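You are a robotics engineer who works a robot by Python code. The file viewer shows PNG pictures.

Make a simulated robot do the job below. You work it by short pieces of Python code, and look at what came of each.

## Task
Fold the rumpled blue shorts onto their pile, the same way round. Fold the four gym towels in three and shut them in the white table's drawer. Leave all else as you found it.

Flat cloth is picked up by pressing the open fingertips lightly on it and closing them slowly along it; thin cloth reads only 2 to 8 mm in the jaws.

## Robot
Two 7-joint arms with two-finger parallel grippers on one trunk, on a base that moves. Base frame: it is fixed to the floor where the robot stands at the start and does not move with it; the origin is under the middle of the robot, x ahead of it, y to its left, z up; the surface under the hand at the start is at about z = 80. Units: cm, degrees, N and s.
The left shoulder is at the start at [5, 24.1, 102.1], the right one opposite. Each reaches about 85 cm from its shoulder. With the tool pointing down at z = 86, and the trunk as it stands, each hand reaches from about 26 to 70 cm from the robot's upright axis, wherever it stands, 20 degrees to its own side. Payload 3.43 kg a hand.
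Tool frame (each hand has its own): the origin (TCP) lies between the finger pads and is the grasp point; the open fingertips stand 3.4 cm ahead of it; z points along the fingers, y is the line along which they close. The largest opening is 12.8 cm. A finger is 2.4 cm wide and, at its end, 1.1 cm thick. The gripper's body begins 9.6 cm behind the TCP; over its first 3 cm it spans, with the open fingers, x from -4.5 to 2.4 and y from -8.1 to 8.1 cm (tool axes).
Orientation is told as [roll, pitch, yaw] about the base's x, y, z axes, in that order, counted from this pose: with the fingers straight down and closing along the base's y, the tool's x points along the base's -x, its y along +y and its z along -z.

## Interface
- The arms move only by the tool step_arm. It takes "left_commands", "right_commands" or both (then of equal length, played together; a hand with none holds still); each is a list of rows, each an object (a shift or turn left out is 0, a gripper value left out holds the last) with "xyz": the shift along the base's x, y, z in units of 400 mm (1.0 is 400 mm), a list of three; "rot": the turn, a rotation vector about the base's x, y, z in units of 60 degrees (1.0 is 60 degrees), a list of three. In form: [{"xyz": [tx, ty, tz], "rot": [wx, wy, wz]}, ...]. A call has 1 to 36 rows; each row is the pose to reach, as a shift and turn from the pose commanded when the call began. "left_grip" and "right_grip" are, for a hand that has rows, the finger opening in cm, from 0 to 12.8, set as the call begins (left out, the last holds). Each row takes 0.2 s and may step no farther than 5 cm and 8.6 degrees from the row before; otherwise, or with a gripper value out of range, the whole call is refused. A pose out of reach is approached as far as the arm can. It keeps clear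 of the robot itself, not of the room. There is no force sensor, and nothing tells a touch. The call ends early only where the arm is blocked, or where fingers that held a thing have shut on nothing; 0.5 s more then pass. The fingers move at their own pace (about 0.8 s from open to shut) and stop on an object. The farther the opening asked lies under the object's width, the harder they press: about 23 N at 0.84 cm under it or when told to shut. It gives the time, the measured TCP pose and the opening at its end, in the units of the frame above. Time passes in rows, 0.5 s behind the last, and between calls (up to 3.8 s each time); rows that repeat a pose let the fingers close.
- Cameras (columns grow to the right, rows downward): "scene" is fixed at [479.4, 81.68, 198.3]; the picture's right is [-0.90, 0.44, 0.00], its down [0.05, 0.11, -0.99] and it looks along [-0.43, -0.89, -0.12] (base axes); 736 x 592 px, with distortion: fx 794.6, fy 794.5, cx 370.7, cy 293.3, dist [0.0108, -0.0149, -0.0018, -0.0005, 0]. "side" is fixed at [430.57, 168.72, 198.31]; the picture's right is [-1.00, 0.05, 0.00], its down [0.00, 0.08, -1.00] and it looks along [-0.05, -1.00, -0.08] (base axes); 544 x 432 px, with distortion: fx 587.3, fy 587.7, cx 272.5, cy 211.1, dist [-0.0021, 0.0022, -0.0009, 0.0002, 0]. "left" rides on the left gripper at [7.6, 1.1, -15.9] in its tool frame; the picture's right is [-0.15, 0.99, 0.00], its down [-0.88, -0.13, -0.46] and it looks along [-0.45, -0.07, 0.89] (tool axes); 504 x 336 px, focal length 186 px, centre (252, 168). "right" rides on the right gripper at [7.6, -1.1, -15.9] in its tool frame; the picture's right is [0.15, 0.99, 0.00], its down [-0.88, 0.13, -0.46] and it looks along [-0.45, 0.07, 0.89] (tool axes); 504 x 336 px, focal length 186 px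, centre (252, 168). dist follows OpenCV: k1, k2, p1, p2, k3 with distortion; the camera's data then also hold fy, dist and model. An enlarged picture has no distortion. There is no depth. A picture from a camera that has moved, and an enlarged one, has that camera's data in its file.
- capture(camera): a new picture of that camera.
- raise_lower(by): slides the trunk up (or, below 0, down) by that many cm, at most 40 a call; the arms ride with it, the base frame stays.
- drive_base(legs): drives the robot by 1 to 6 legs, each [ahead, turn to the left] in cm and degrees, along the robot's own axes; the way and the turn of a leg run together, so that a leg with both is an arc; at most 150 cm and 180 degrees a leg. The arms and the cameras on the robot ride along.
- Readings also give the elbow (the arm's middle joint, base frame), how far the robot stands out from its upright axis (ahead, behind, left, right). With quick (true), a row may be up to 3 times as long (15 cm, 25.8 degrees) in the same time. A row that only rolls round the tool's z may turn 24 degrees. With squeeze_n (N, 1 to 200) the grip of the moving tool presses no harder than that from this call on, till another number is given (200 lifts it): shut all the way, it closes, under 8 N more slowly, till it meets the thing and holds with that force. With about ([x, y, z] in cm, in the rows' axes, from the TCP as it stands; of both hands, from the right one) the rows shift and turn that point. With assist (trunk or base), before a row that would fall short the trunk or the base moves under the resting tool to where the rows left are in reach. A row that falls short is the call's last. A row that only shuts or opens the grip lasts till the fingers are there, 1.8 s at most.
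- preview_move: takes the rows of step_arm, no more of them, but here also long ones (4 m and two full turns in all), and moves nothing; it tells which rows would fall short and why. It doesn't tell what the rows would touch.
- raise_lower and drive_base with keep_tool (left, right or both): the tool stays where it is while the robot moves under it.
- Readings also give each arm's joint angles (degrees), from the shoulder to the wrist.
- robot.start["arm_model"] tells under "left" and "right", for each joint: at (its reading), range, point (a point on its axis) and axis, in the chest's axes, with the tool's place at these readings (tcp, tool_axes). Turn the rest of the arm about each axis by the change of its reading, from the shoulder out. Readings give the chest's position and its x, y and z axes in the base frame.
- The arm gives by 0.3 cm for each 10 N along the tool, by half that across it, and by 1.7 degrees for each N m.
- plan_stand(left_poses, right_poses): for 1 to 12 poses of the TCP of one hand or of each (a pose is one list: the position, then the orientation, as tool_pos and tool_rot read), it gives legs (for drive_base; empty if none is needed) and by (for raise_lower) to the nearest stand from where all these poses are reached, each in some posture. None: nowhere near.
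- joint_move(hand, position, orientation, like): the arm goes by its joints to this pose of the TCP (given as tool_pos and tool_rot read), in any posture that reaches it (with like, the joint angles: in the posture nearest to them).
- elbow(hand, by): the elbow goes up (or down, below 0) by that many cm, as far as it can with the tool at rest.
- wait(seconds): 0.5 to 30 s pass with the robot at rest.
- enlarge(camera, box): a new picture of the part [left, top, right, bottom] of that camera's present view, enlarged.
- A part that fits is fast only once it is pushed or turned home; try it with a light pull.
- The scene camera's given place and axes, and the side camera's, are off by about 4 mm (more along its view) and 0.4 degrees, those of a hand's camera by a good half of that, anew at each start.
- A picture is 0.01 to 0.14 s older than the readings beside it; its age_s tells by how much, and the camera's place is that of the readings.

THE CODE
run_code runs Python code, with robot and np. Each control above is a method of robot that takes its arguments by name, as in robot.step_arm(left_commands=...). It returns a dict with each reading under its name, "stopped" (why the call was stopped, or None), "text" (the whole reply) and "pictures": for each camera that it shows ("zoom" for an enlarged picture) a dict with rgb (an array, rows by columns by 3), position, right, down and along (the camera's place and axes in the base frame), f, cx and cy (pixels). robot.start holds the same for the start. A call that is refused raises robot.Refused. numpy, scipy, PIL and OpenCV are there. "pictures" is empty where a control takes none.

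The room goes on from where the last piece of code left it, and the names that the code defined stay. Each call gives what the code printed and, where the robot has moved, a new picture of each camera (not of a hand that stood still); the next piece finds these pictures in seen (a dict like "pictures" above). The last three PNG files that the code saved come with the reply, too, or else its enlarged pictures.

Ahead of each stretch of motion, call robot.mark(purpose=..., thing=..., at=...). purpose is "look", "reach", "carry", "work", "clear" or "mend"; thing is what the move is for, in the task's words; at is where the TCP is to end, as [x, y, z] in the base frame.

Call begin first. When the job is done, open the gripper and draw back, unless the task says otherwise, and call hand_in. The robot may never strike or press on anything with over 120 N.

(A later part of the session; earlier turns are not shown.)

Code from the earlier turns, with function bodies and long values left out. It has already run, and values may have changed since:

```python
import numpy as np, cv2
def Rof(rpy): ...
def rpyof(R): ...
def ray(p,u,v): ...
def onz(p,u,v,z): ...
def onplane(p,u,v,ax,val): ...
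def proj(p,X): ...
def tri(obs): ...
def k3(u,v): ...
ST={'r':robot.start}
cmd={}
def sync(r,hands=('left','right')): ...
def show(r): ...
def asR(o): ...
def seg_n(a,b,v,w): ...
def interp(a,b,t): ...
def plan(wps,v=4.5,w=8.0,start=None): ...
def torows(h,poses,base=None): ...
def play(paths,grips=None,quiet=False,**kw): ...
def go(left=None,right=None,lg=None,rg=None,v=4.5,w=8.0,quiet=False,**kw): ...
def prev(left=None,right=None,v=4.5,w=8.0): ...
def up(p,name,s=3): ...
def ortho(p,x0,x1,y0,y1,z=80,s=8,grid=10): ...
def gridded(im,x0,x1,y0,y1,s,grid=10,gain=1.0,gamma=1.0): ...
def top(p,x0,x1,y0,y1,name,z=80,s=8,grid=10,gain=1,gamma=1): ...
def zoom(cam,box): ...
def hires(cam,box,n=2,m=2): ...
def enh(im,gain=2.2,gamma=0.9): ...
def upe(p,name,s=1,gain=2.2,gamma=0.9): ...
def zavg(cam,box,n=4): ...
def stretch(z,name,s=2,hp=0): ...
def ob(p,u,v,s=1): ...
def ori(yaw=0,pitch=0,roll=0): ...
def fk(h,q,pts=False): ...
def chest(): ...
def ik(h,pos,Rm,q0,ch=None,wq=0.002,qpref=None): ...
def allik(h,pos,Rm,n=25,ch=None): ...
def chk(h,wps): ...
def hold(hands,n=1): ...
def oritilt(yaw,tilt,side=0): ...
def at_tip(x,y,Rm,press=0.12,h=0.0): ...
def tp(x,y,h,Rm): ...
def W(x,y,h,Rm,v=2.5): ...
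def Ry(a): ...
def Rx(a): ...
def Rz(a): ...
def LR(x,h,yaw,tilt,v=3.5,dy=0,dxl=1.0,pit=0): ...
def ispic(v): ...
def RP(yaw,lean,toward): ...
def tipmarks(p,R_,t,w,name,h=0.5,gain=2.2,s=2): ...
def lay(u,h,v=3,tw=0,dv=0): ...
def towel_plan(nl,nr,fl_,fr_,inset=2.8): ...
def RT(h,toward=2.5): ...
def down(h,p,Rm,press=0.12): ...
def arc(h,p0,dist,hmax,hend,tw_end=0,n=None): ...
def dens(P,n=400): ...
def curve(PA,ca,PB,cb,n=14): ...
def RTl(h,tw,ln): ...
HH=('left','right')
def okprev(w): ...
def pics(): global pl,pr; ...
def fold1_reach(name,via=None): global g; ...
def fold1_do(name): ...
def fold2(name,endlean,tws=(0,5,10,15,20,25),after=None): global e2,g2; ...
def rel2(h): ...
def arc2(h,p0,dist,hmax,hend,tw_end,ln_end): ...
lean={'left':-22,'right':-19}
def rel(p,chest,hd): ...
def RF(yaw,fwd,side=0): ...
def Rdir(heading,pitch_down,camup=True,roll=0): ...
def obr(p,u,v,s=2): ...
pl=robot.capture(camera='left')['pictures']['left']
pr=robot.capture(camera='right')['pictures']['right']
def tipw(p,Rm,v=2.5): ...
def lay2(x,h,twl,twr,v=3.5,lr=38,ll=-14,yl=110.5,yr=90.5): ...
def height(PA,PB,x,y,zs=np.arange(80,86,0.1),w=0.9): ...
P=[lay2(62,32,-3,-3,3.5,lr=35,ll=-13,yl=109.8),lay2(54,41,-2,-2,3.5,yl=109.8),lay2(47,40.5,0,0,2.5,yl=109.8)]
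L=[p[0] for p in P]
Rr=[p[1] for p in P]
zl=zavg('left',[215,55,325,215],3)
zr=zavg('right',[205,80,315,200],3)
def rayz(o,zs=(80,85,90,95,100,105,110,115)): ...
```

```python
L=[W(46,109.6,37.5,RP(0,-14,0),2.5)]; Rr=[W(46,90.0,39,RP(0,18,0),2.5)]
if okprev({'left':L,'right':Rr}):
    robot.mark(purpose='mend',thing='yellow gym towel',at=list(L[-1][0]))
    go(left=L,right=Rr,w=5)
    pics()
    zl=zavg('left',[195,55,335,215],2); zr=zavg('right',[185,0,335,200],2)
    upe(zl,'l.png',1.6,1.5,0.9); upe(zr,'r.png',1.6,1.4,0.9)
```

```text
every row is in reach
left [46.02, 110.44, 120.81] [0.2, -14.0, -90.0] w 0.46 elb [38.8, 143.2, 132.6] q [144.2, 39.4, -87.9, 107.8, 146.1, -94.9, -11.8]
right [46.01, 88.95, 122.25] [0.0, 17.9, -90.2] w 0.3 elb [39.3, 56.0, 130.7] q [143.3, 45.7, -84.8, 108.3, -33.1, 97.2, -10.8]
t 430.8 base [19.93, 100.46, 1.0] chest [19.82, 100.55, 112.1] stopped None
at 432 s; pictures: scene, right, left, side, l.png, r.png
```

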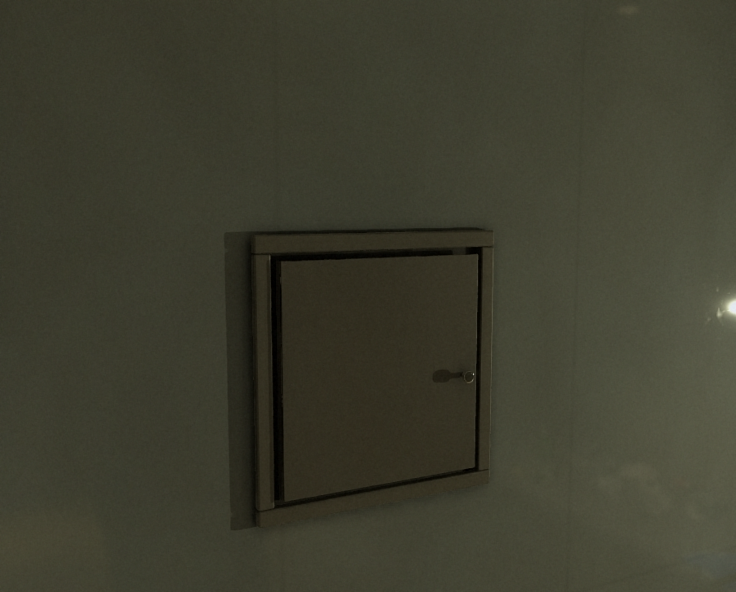

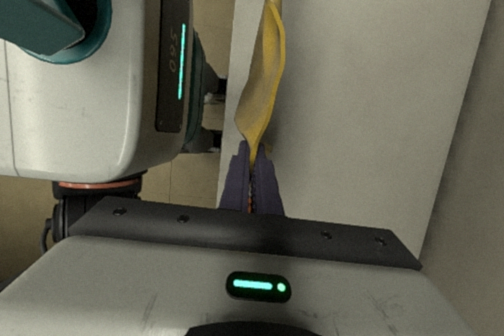

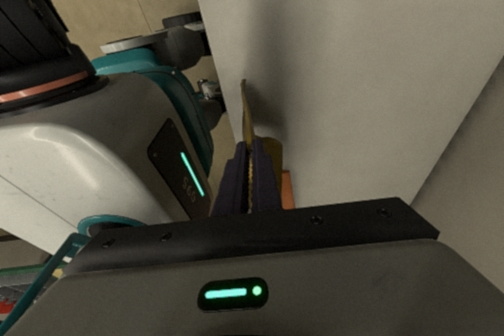

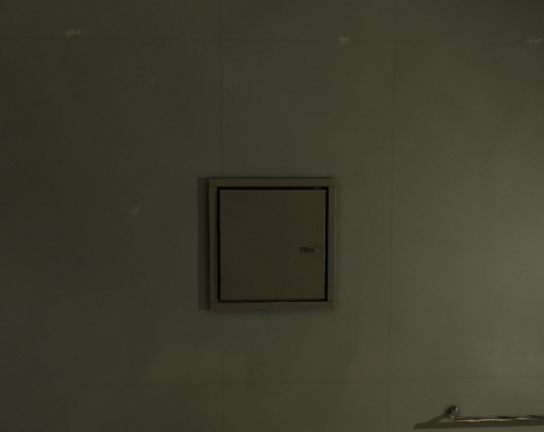

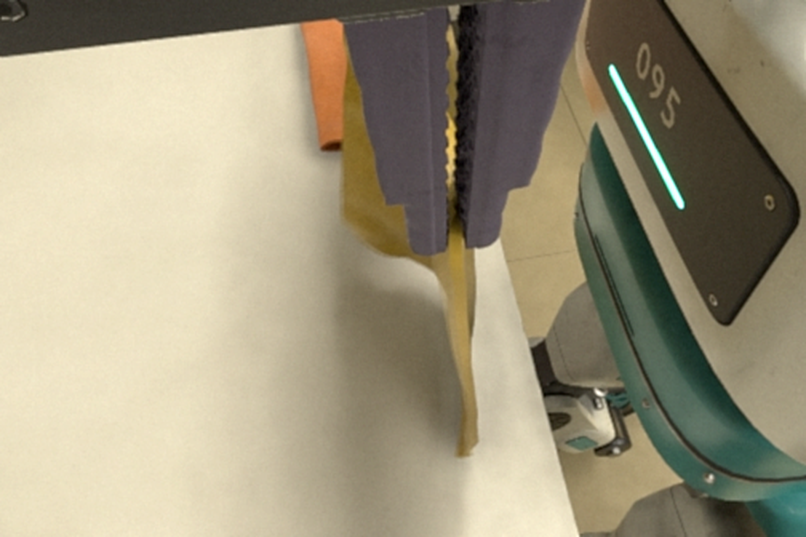

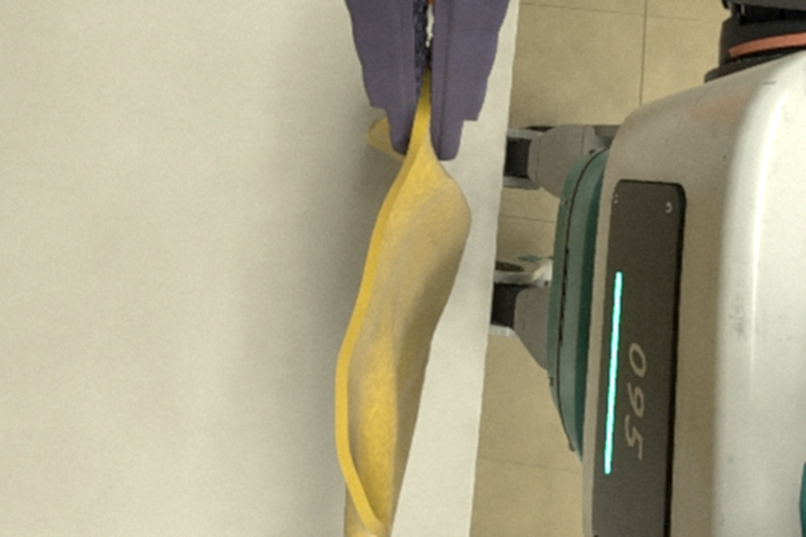

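```python
def lay3(x,h,tw,v=3.5,lr=30,ll=-14,dh=1.0): return (W(x,109.7,h-dh,RP(0,ll,tw),v),W(x,89.6,h,RP(0,lr,tw),v))
P=[lay3(50,43,-3,2.5),lay3(66,44,-16,3.2),lay3(79,43,-29,3.0),lay3(83,41,-33,2.0),lay3(83,38,-31,2.0,),lay3(80,33.5,-26,2.8),lay3(70.5,25,-15,3.2),lay3(60.5,15,-8,3.2,lr=28),lay3(52.5,7,-6,3,lr=24,ll=-10,dh=0.5),lay3(48.5,2.6,-5,2.2,lr=20,ll=-8,dh=0)]
L=[p[0] for p in P]; Rr=[p[1] for p in P]
if okprev({'left':L,'right':Rr}):
    robot.mark(purpose='mend',thing='yellow gym towel',at=list(L[-1][0]))
    go(left=L,right=Rr)
    pics()
    upe(pl,'l.png',2,1.5,0.9); upe(pr,'r.png',2,1.5,0.9)
```

```text
right hand would fall short: row 36 (row 36: joint 4 at its end (1 is at the shoulder); short by 1.8 cm and 1.0 degrees; the last pose is in reach with the trunk moved by 5.0 cm; with assist the robot looks for a place from which the rows are in reach)
at 434 s; pictures: scene, side
```

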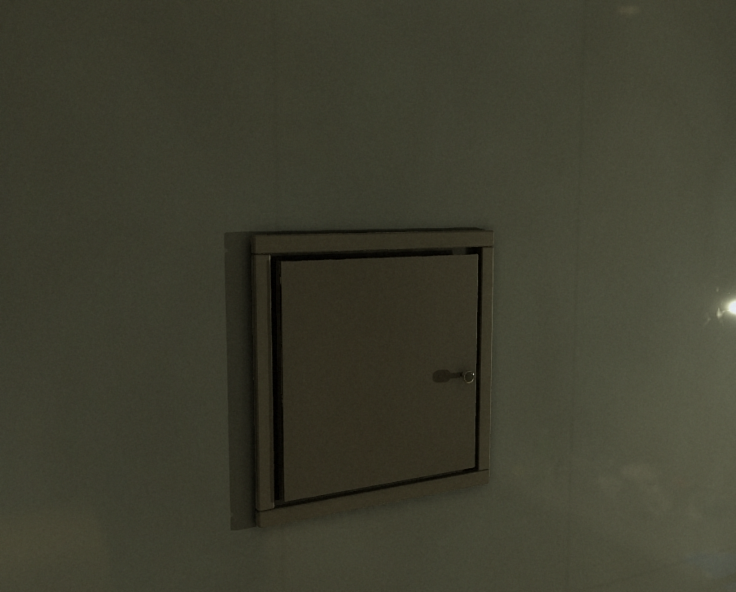

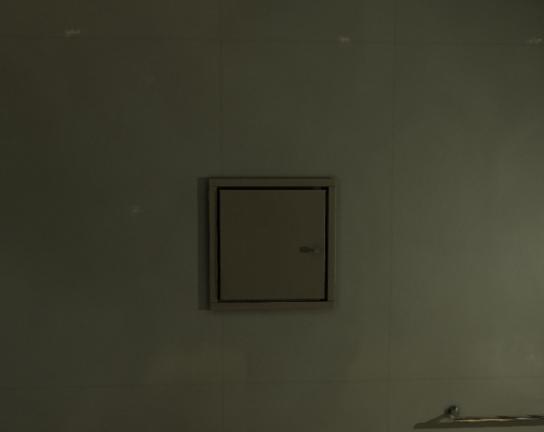

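```python
P[-3:]=[lay3(60.5,15,-6,3.2,lr=28),lay3(52.5,7,-2,3,lr=24,ll=-10,dh=0.5),lay3(48.7,2.6,1,2.2,lr=20,ll=-8,dh=0)]
L=[p[0] for p in P]; Rr=[p[1] for p in P]
if okprev({'left':L,'right':Rr}):
    robot.mark(purpose='mend',thing='yellow gym towel',at=list(L[-1][0]))
    go(left=L,right=Rr)
    pics()
    upe(pl,'l.png',2,1.5,0.9); upe(pr,'r.png',2,1.5,0.9)
```

```text
every row is in reach
left [48.67, 110.18, 86.01] [-1.2, -8.1, -89.9] w 0.42 elb [49.2, 141.4, 120.6] q [110.6, 34.7, -116.8, 134.4, 92.9, -59.7, 4.1]
right [48.74, 88.47, 85.78] [-1.0, 19.9, -90.2] w 0.3 elb [43.7, 51.7, 115.1] q [101.9, 57.4, -113.3, 140.2, -92.3, 57.0, -8.2]
t 441.4 base [19.93, 100.46, 1.0] chest [19.82, 100.58, 112.1] stopped None
at 442 s; pictures: scene, right, left, side, l.png, r.png
```

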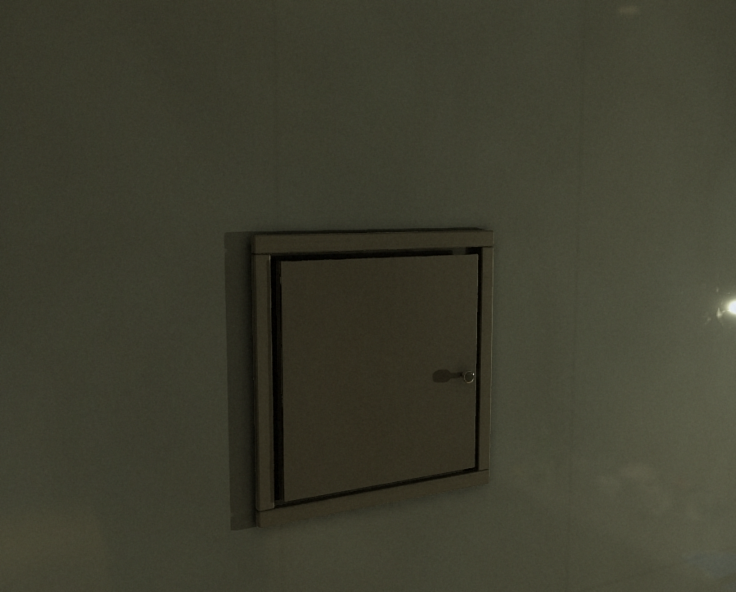

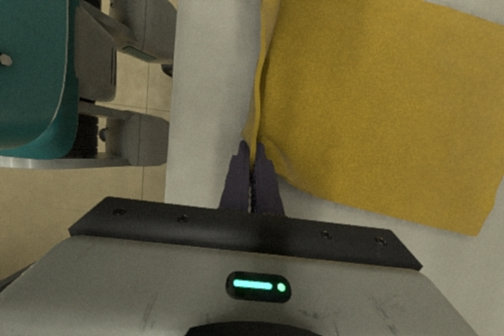

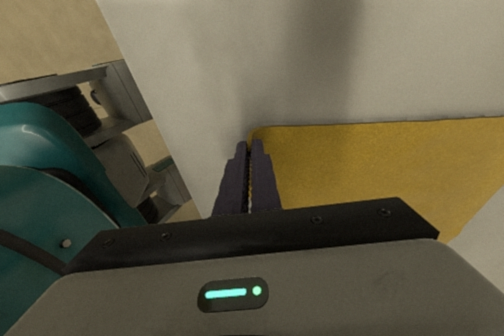

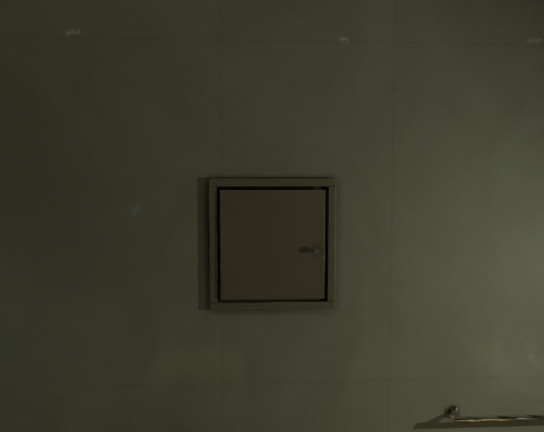

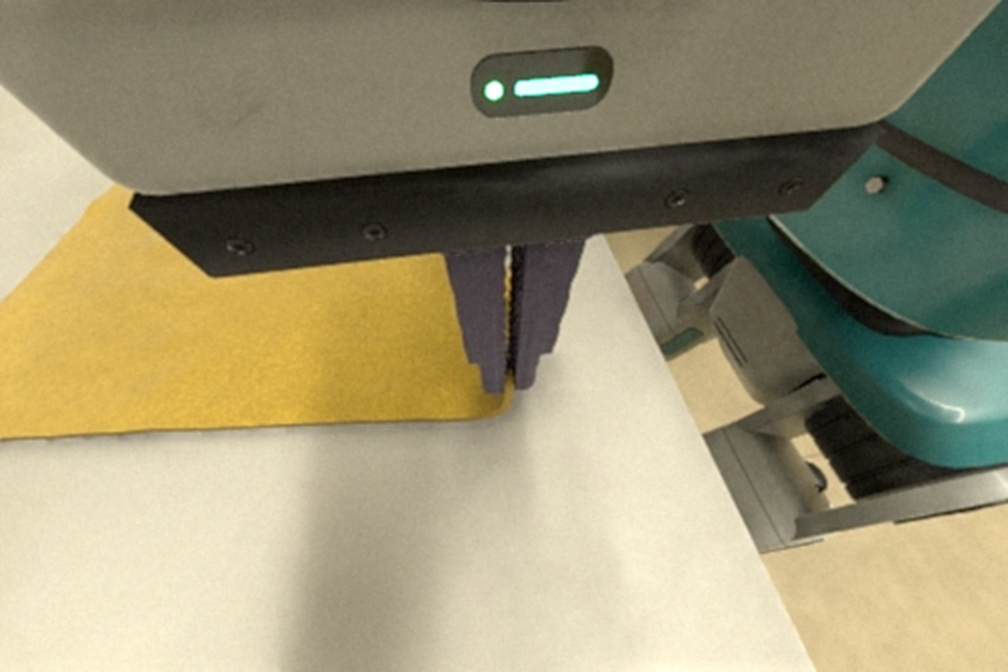

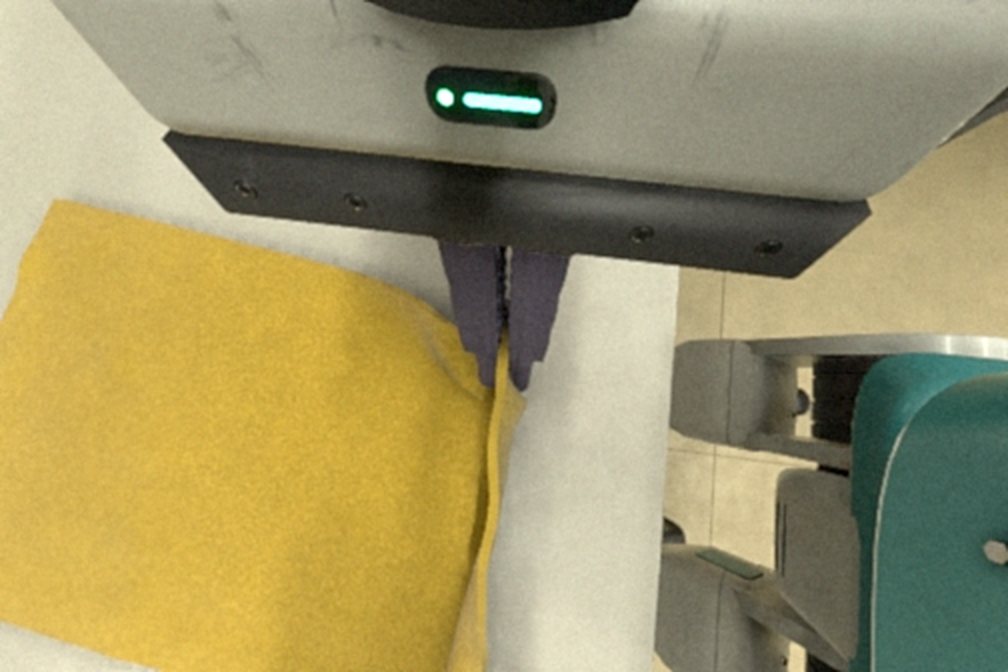

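```python
top(pl,38,94,76,122,'l.png',z=80.3,s=14,grid=5,gain=1.4)
top(pr,38,94,76,122,'r.png',z=80.3,s=14,grid=5,gain=1.4)
upe(zavg('left',[215,105,295,185],3),'z.png',1.5,1.6,0.9)
```

```text
at 442 s; pictures: l.png, r.png, z.png
```

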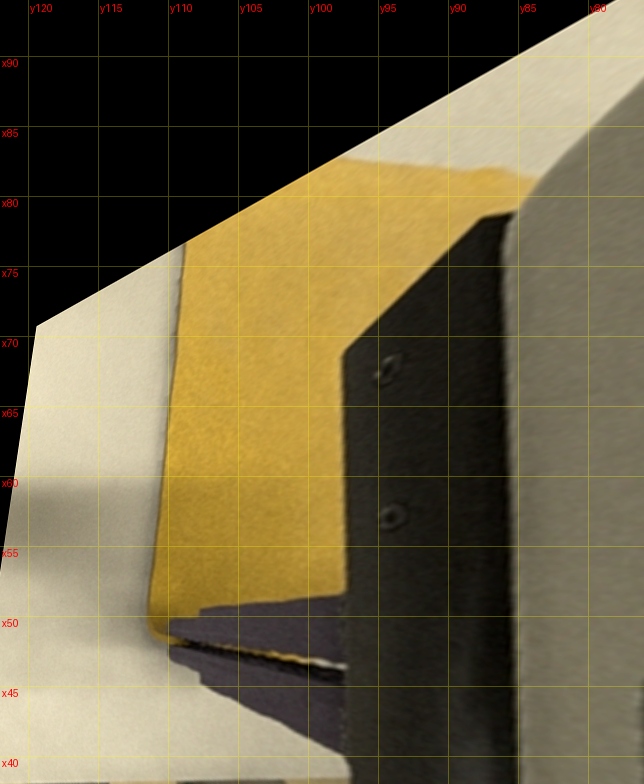

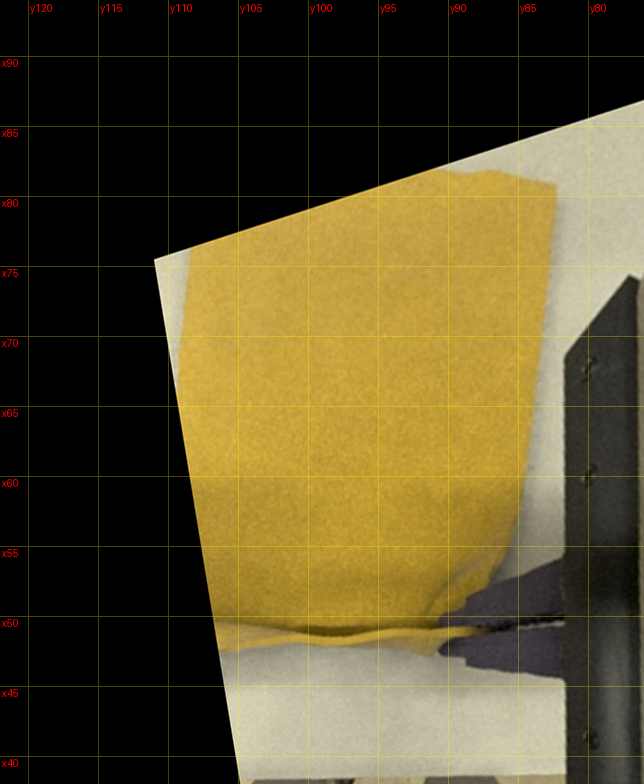

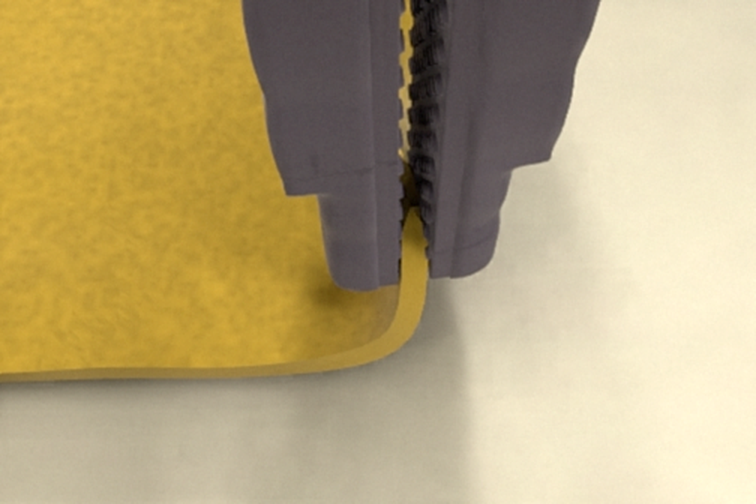

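```python
uY=np.array([0.994,-0.107]); vY=np.array([0.107,0.994]); oY=np.array([41.1,86.5])
def st(s,t): return oY+s*uY+t*vY
A=[(0.08,5,2,2.5),(0.29,7.6,4,3),(0.5,8.2,7,3),(0.72,6.6,10,3),(0.9,3.9,12,2.6),(1.0,1.7,14,2.0)]
L=[W(*st(4.9+a*(22-4.9),24+0.6*a),b,RP(-6*a,-8,tw),v) for a,b,tw,v in A]
Rr=[W(*st(7.2+a*(20.4-7.2),3.9-1.1*a),max(1.9,b*0.87),RP(-6*a,20+2*a,tw),v) for a,b,tw,v in A]
if okprev({'left':L,'right':Rr}):
    robot.mark(purpose='work',thing='yellow gym towel',at=list(L[-1][0]))
    go(left=L,right=Rr)
    pics()
    top(pl,42,92,76,122,'l.png',z=80.6,s=14,grid=5,gain=1.4)
    top(pr,42,92,76,122,'r.png',z=80.6,s=14,grid=5,gain=1.4)
```

```text
every row is in reach
left [66.44, 108.95, 85.03] [-14.0, -8.1, -94.0] w 0.42 elb [53.8, 134.1, 115.5] q [97.8, 20.0, -110.5, 78.1, 117.5, -77.7, -44.7]
right [62.3, 85.91, 84.95] [-14.8, 21.4, -101.5] w 0.3 elb [47.3, 54.7, 113.5] q [95.3, 49.2, -107.8, 101.4, -64.3, 65.2, -37.3]
t 444.4 base [19.93, 100.46, 1.0] chest [19.8, 100.59, 112.13] stopped None
at 444 s; pictures: scene, right, left, side, l.png, r.png
```

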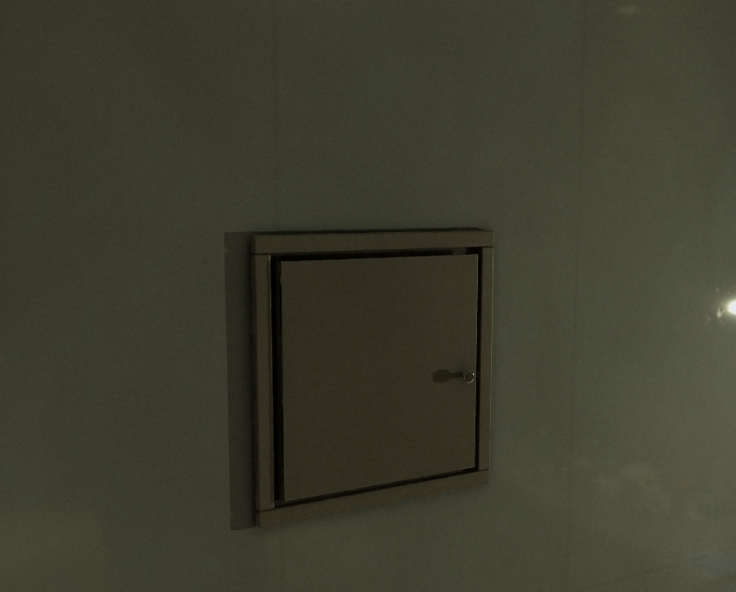

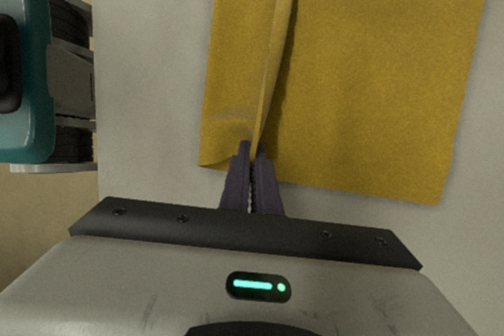

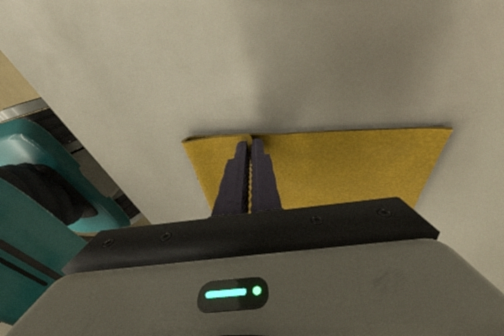

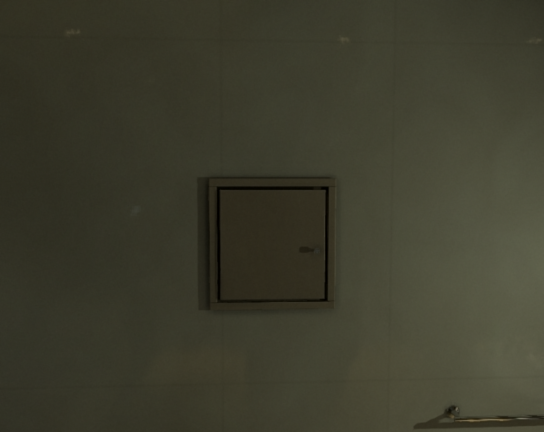

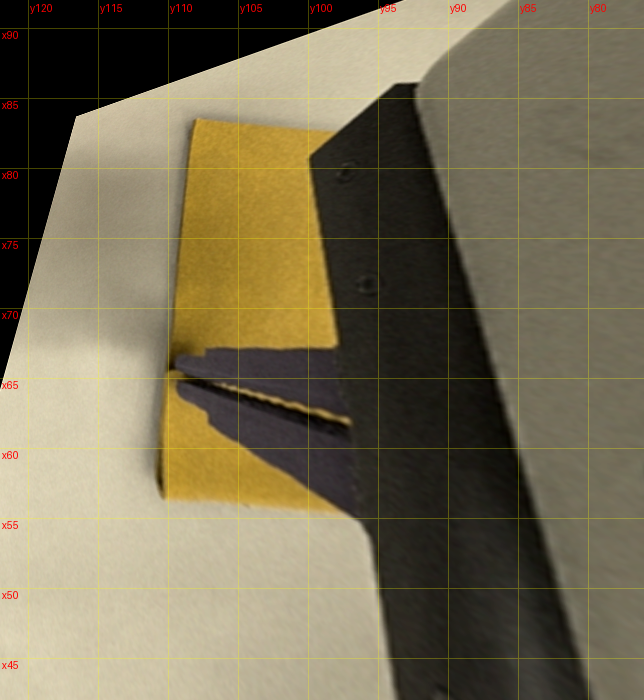

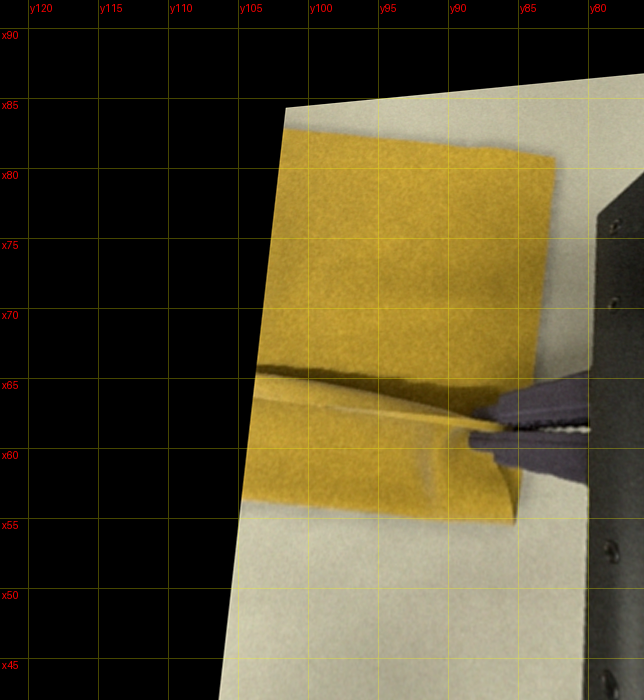

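```python
upe(zavg('right',[190,0,350,190],3),'r.png',1.6,1.5,0.9)
upe(zavg('left',[170,110,300,190],3),'z.png',1.5,1.6,0.9)
print(pr['position'],pl['position'])
```

```text
[ 65.54  86.66 102.32] [ 72.1  118.3   98.86]
at 444 s; pictures: r.png, z.png
```

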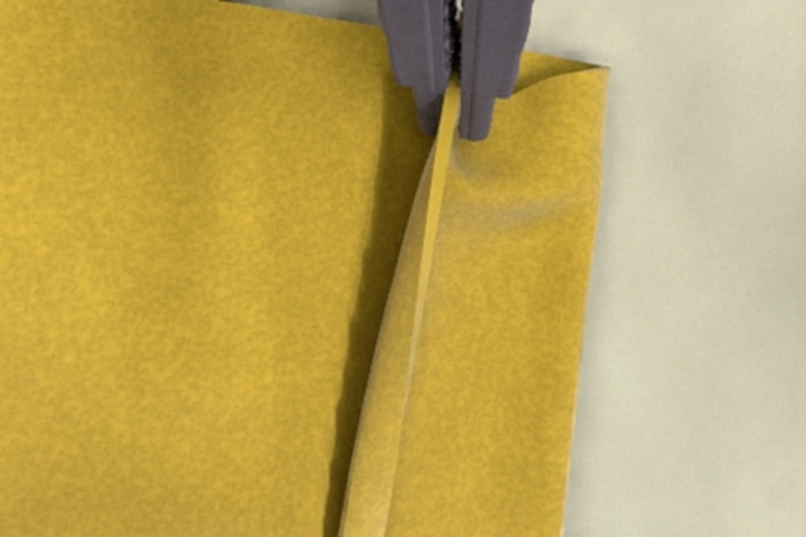

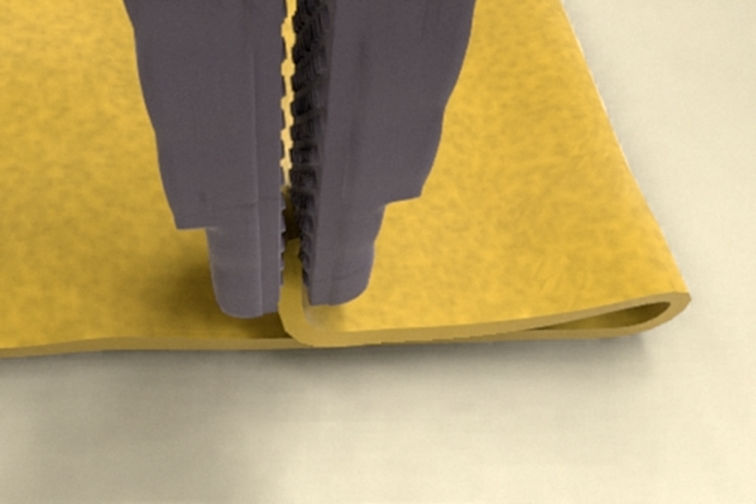

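```python
print(lean)
T=towel_plan((56.4,110.5),(54.7,85.2),(83.5,108.0),(80.8,82.3)); print(T)
lean={'left':-6,'right':10}
g={'left':T['fl']-1.1*T['u'],'right':T['fr']-1.1*T['u']}
s0={'left':st(22,24.6),'right':st(20.4,2.8)}; ln0={'left':-8,'right':20}
wps={h:[(cmd[h][0],None),(cmd[h][0]+[0,0,0.3],None,0.1),W(*(s0[h]+5.5*T['u']),2.4,RP(T['yaw'],ln0[h],10),2.0),W(*(s0[h]+10*T['u']),5.5,RT(h,6),3),W(*g[h],4.0,RT(h),3)] for h in g}
if okprev(wps):
    robot.mark(purpose='reach',thing='yellow gym towel',at=list(wps['left'][-1][0]))
    go(left=wps['left'],right=wps['right'],lg=4.2,rg=4.2)
    pics()
    top(pl,42,92,76,122,'l.png',z=80.6,s=14,grid=5,gain=1.4)
    top(pr,42,92,76,122,'r.png',z=80.6,s=14,grid=5,gain=1.4)
```

```text
{'left': -22, 'right': -19}
{'u': array([ 0.99, -0.1 ]), 'v': array([0.1 , 0.99]), 'L': 26.736678926149374, 'yaw': -5.795886382291899, 'nl': array([ 56.12, 107.71]), 'nr': array([54.98, 87.99]), 'fl': array([ 83.22, 105.21]), 'fr': array([81.08, 85.09])}
left hand would fall short: row 12 (row 12: the arm is stretched; short by 0.5 cm and 0.0 degrees; no clear posture reaches the last pose from here; it does with the base 10.0 cm ahead and 0.0 to the left; it does with the tool turned by [-1.0, -15.0, 2.0] degrees about the base axes; with assist the robot looks for a place from which the rows are in reach)
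at 444 s; pictures: scene, side
```

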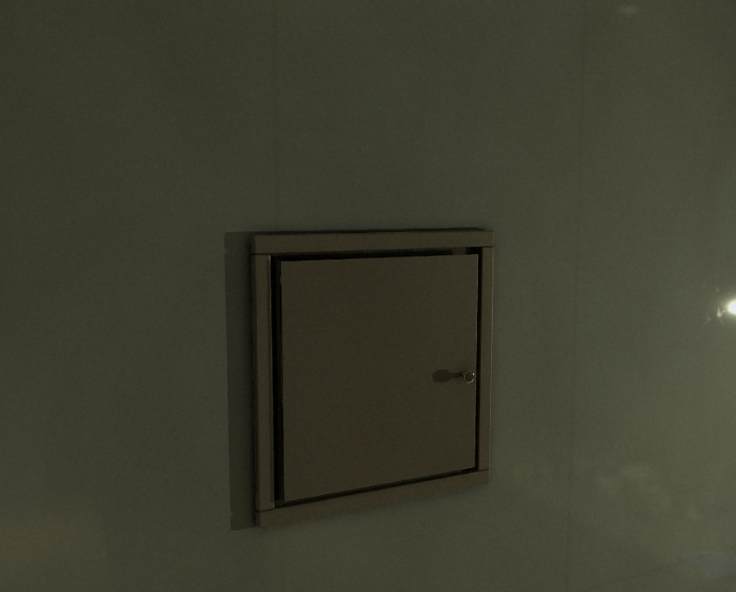

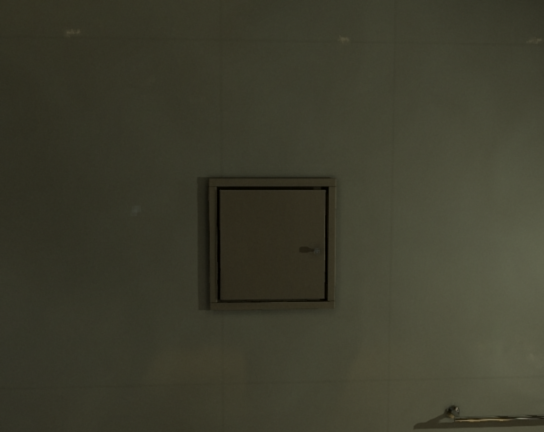

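```python
lean={'left':-26,'right':15}
def mk():
    return {h:[(cmd[h][0],None),(cmd[h][0]+[0,0,0.3],None,0.1),W(*(s0[h]+5.5*T['u']),2.4,RP(T['yaw'],ln0[h]+0.25*(lean[h]-ln0[h]),10),2.0),W(*(s0[h]+10*T['u']),5.5,RP(T['yaw'],ln0[h]+0.7*(lean[h]-ln0[h]),5),3),W(*g[h],3.5,RT(h,1.5),3)] for h in g}
wps=mk()
if okprev({h:wps[h]+[down(h,g[h],RT(h))] for h in g}):
    robot.mark(purpose='reach',thing='yellow gym towel',at=list(wps['left'][-1][0]))
    go(left=wps['left'],right=wps['right'],lg=4.2,rg=4.2)
    pics()
    top(pl,42,92,76,122,'l.png',z=80.6,s=14,grid=5,gain=1.4)
    top(pr,42,92,76,122,'r.png',z=80.6,s=14,grid=5,gain=1.4)
```

```text
every row is in reach
left [82.27, 106.83, 86.57] [-1.9, -26.2, -95.2] w 4.22 elb [55.4, 125.9, 110.5] q [87.6, 4.8, -97.6, 26.9, 122.0, -79.9, -78.3]
right [80.01, 84.37, 86.76] [-1.6, 15.0, -96.0] w 4.22 elb [53.7, 64.3, 113.8] q [94.5, 27.8, -104.7, 59.8, -66.7, 73.7, -55.4]
t 447.9 base [19.93, 100.46, 1.0] chest [19.81, 100.59, 112.02] stopped None
at 448 s; pictures: scene, right, left, side, l.png, r.png
```

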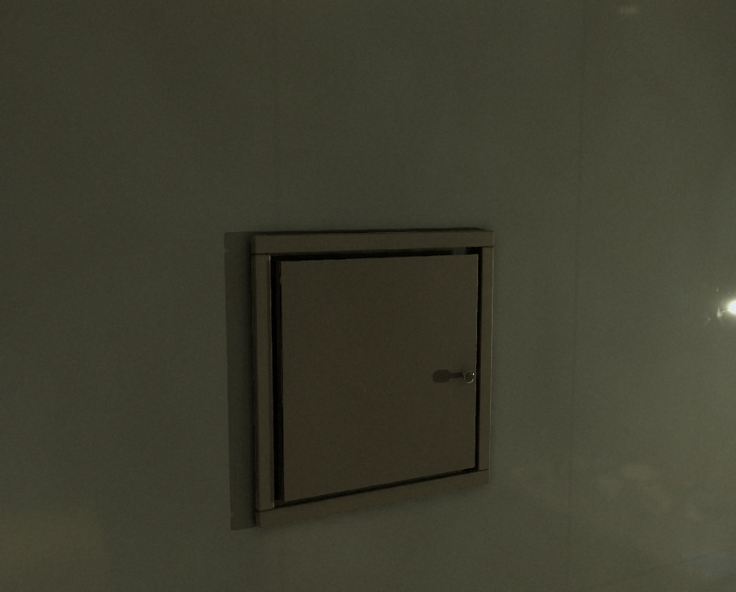

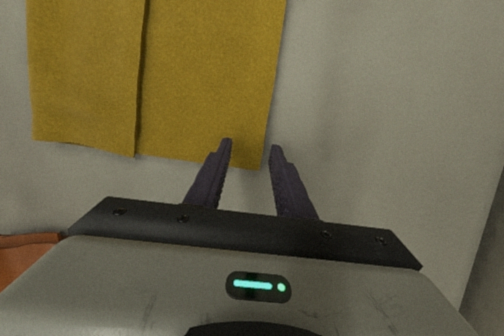

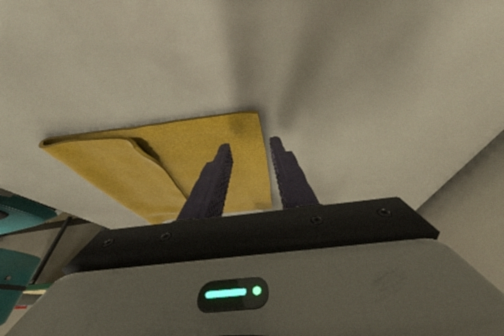

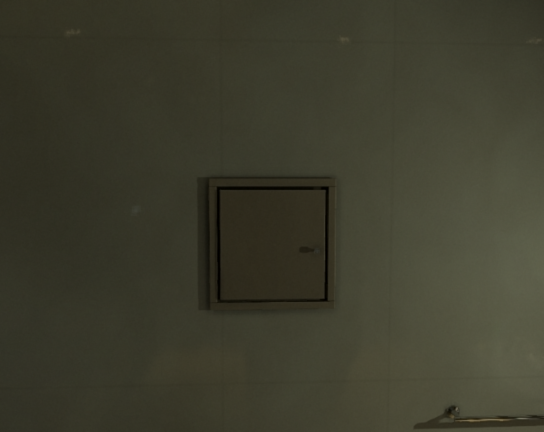

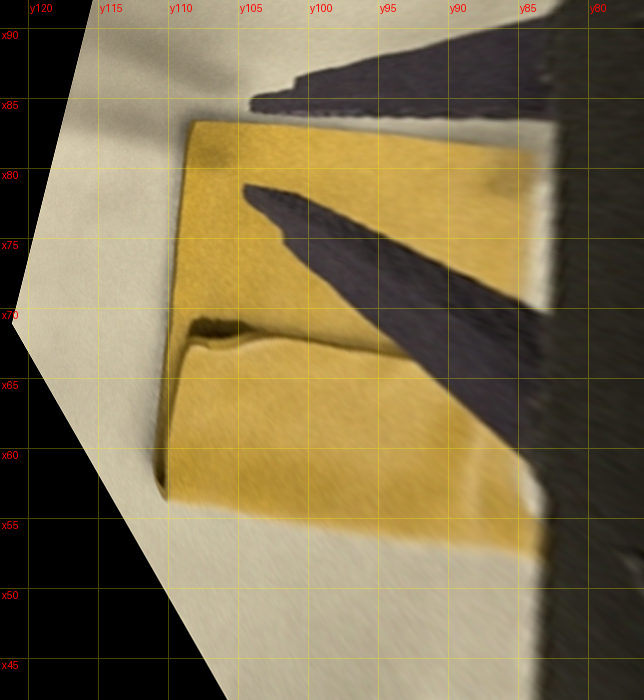

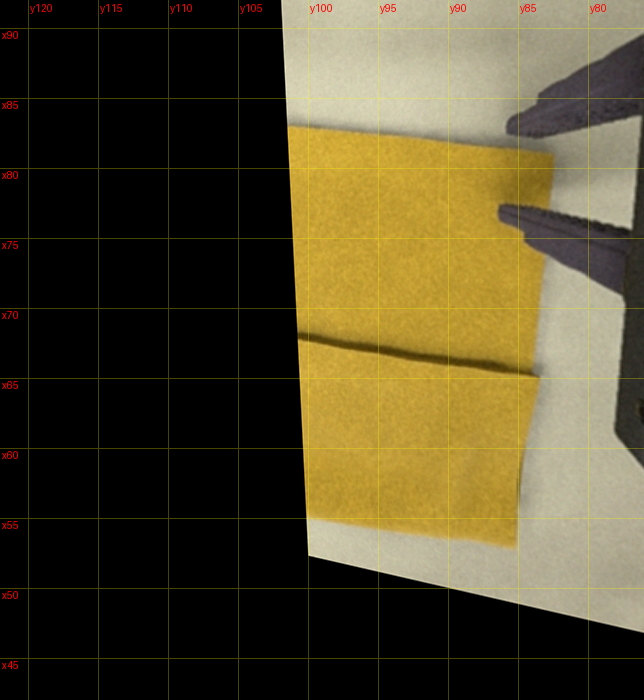

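```python
dn={h:[down(h,g[h],RT(h))] for h in HH}
go(left=dn['left'],right=dn['right'],quiet=True)
if not ST['bad']:
    r=play(hold(HH,1),{'left':0,'right':0},squeeze_n=30)
    pics()
    top(pl,42,92,76,122,'l.png',z=81.0,s=14,grid=5,gain=1.4)
    top(pr,42,92,76,122,'r.png',z=81.0,s=14,grid=5,gain=1.4)
    upe(zavg('left',[190,100,310,190],2),'z.png',1.5,1.6,0.9)
```

```text
left [82.28, 106.74, 83.74] [-2.8, -26.1, -94.7] w 0.42 elb [55.2, 123.1, 108.6] q [84.1, -0.4, -96.6, 16.3, 121.1, -81.3, -83.5]
right [79.99, 84.43, 83.87] [-2.4, 15.0, -96.3] w 0.49 elb [54.0, 64.9, 112.1] q [91.3, 26.6, -104.8, 57.2, -67.1, 72.0, -56.9]
t 450.3 base [19.93, 100.46, 1.0] chest [19.69, 100.59, 112.02] stopped None
at 450 s; pictures: scene, right, left, side, l.png, r.png, z.png
```

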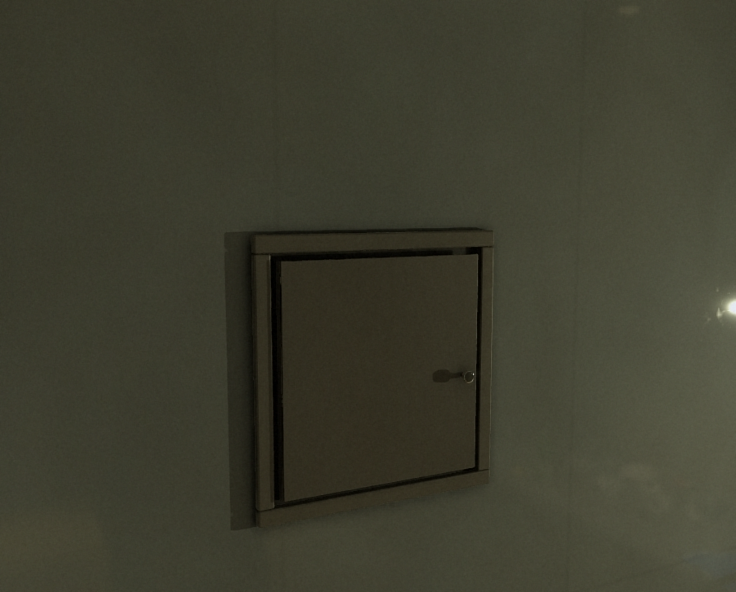

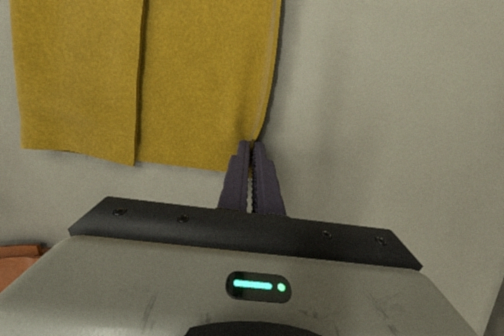

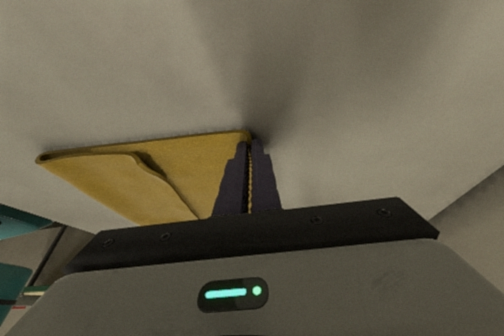

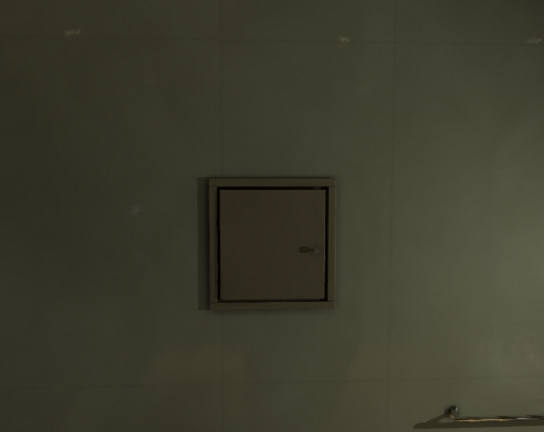

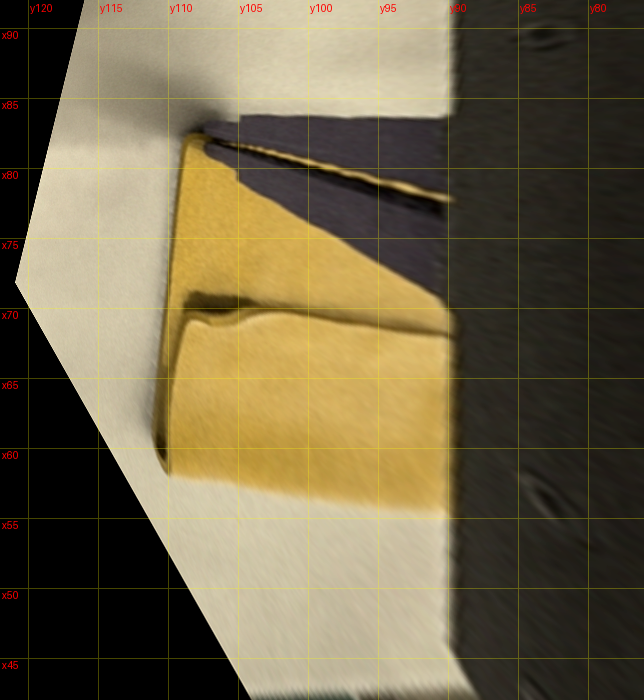

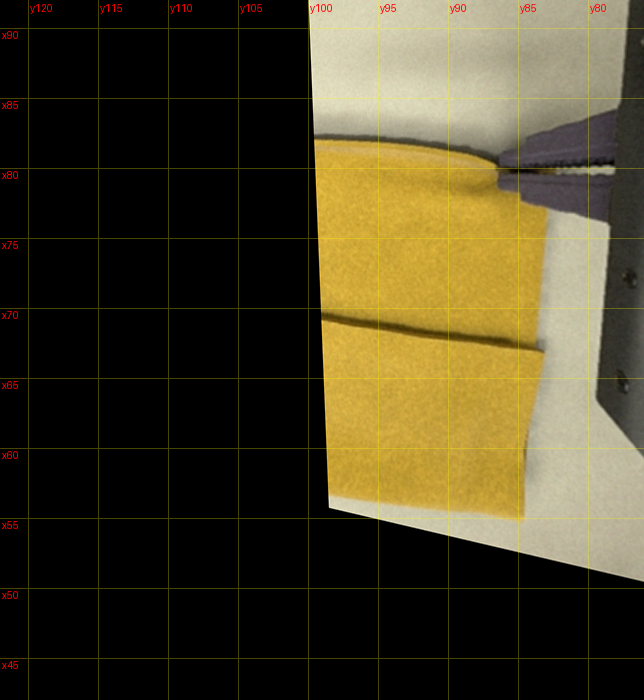

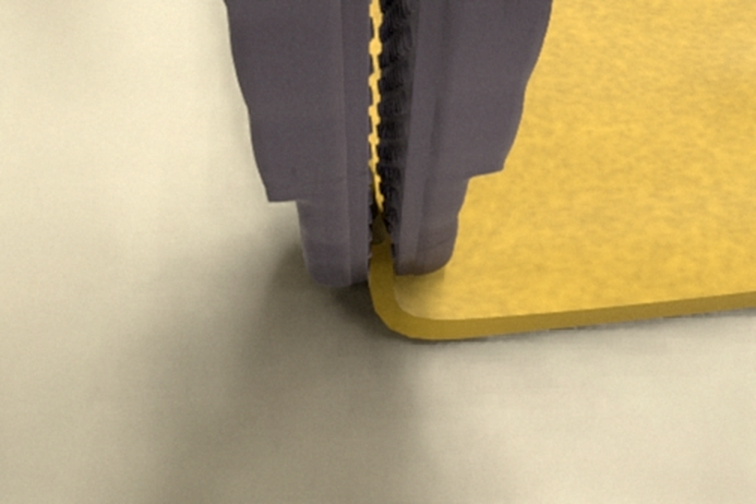

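```python
a1={h:arc(h,g[h],21.3,9.0,2.0,-12) for h in g}
if okprev(a1):
    robot.mark(purpose='work',thing='yellow gym towel',at=list(a1['left'][-1][0]))
    go(left=a1['left'],right=a1['right'],squeeze_n=200)
    pics()
    top(pl,42,82,76,122,'l.png',z=81.0,s=14,grid=5,gain=1.4)
    top(pr,42,82,76,122,'r.png',z=81.0,s=14,grid=5,gain=1.4)
    upe(zavg('left',[190,90,370,210],2),'z.png',1.5,1.6,0.9)
```

```text
every row is in reach
left [60.46, 108.99, 85.08] [13.0, -25.3, -101.7] w 0.42 elb [46.6, 146.2, 115.2] q [100.1, 46.1, -114.0, 120.4, 88.3, -43.9, -26.9]
right [58.05, 86.58, 85.2] [12.3, 14.8, -92.4] w 0.46 elb [45.2, 53.2, 116.3] q [105.0, 53.2, -116.8, 132.5, -105.1, 57.2, -2.3]
t 453.4 base [19.93, 100.46, 1.0] chest [19.83, 100.58, 111.99] stopped None
at 453 s; pictures: scene, right, left, side, l.png, r.png, z.png
```

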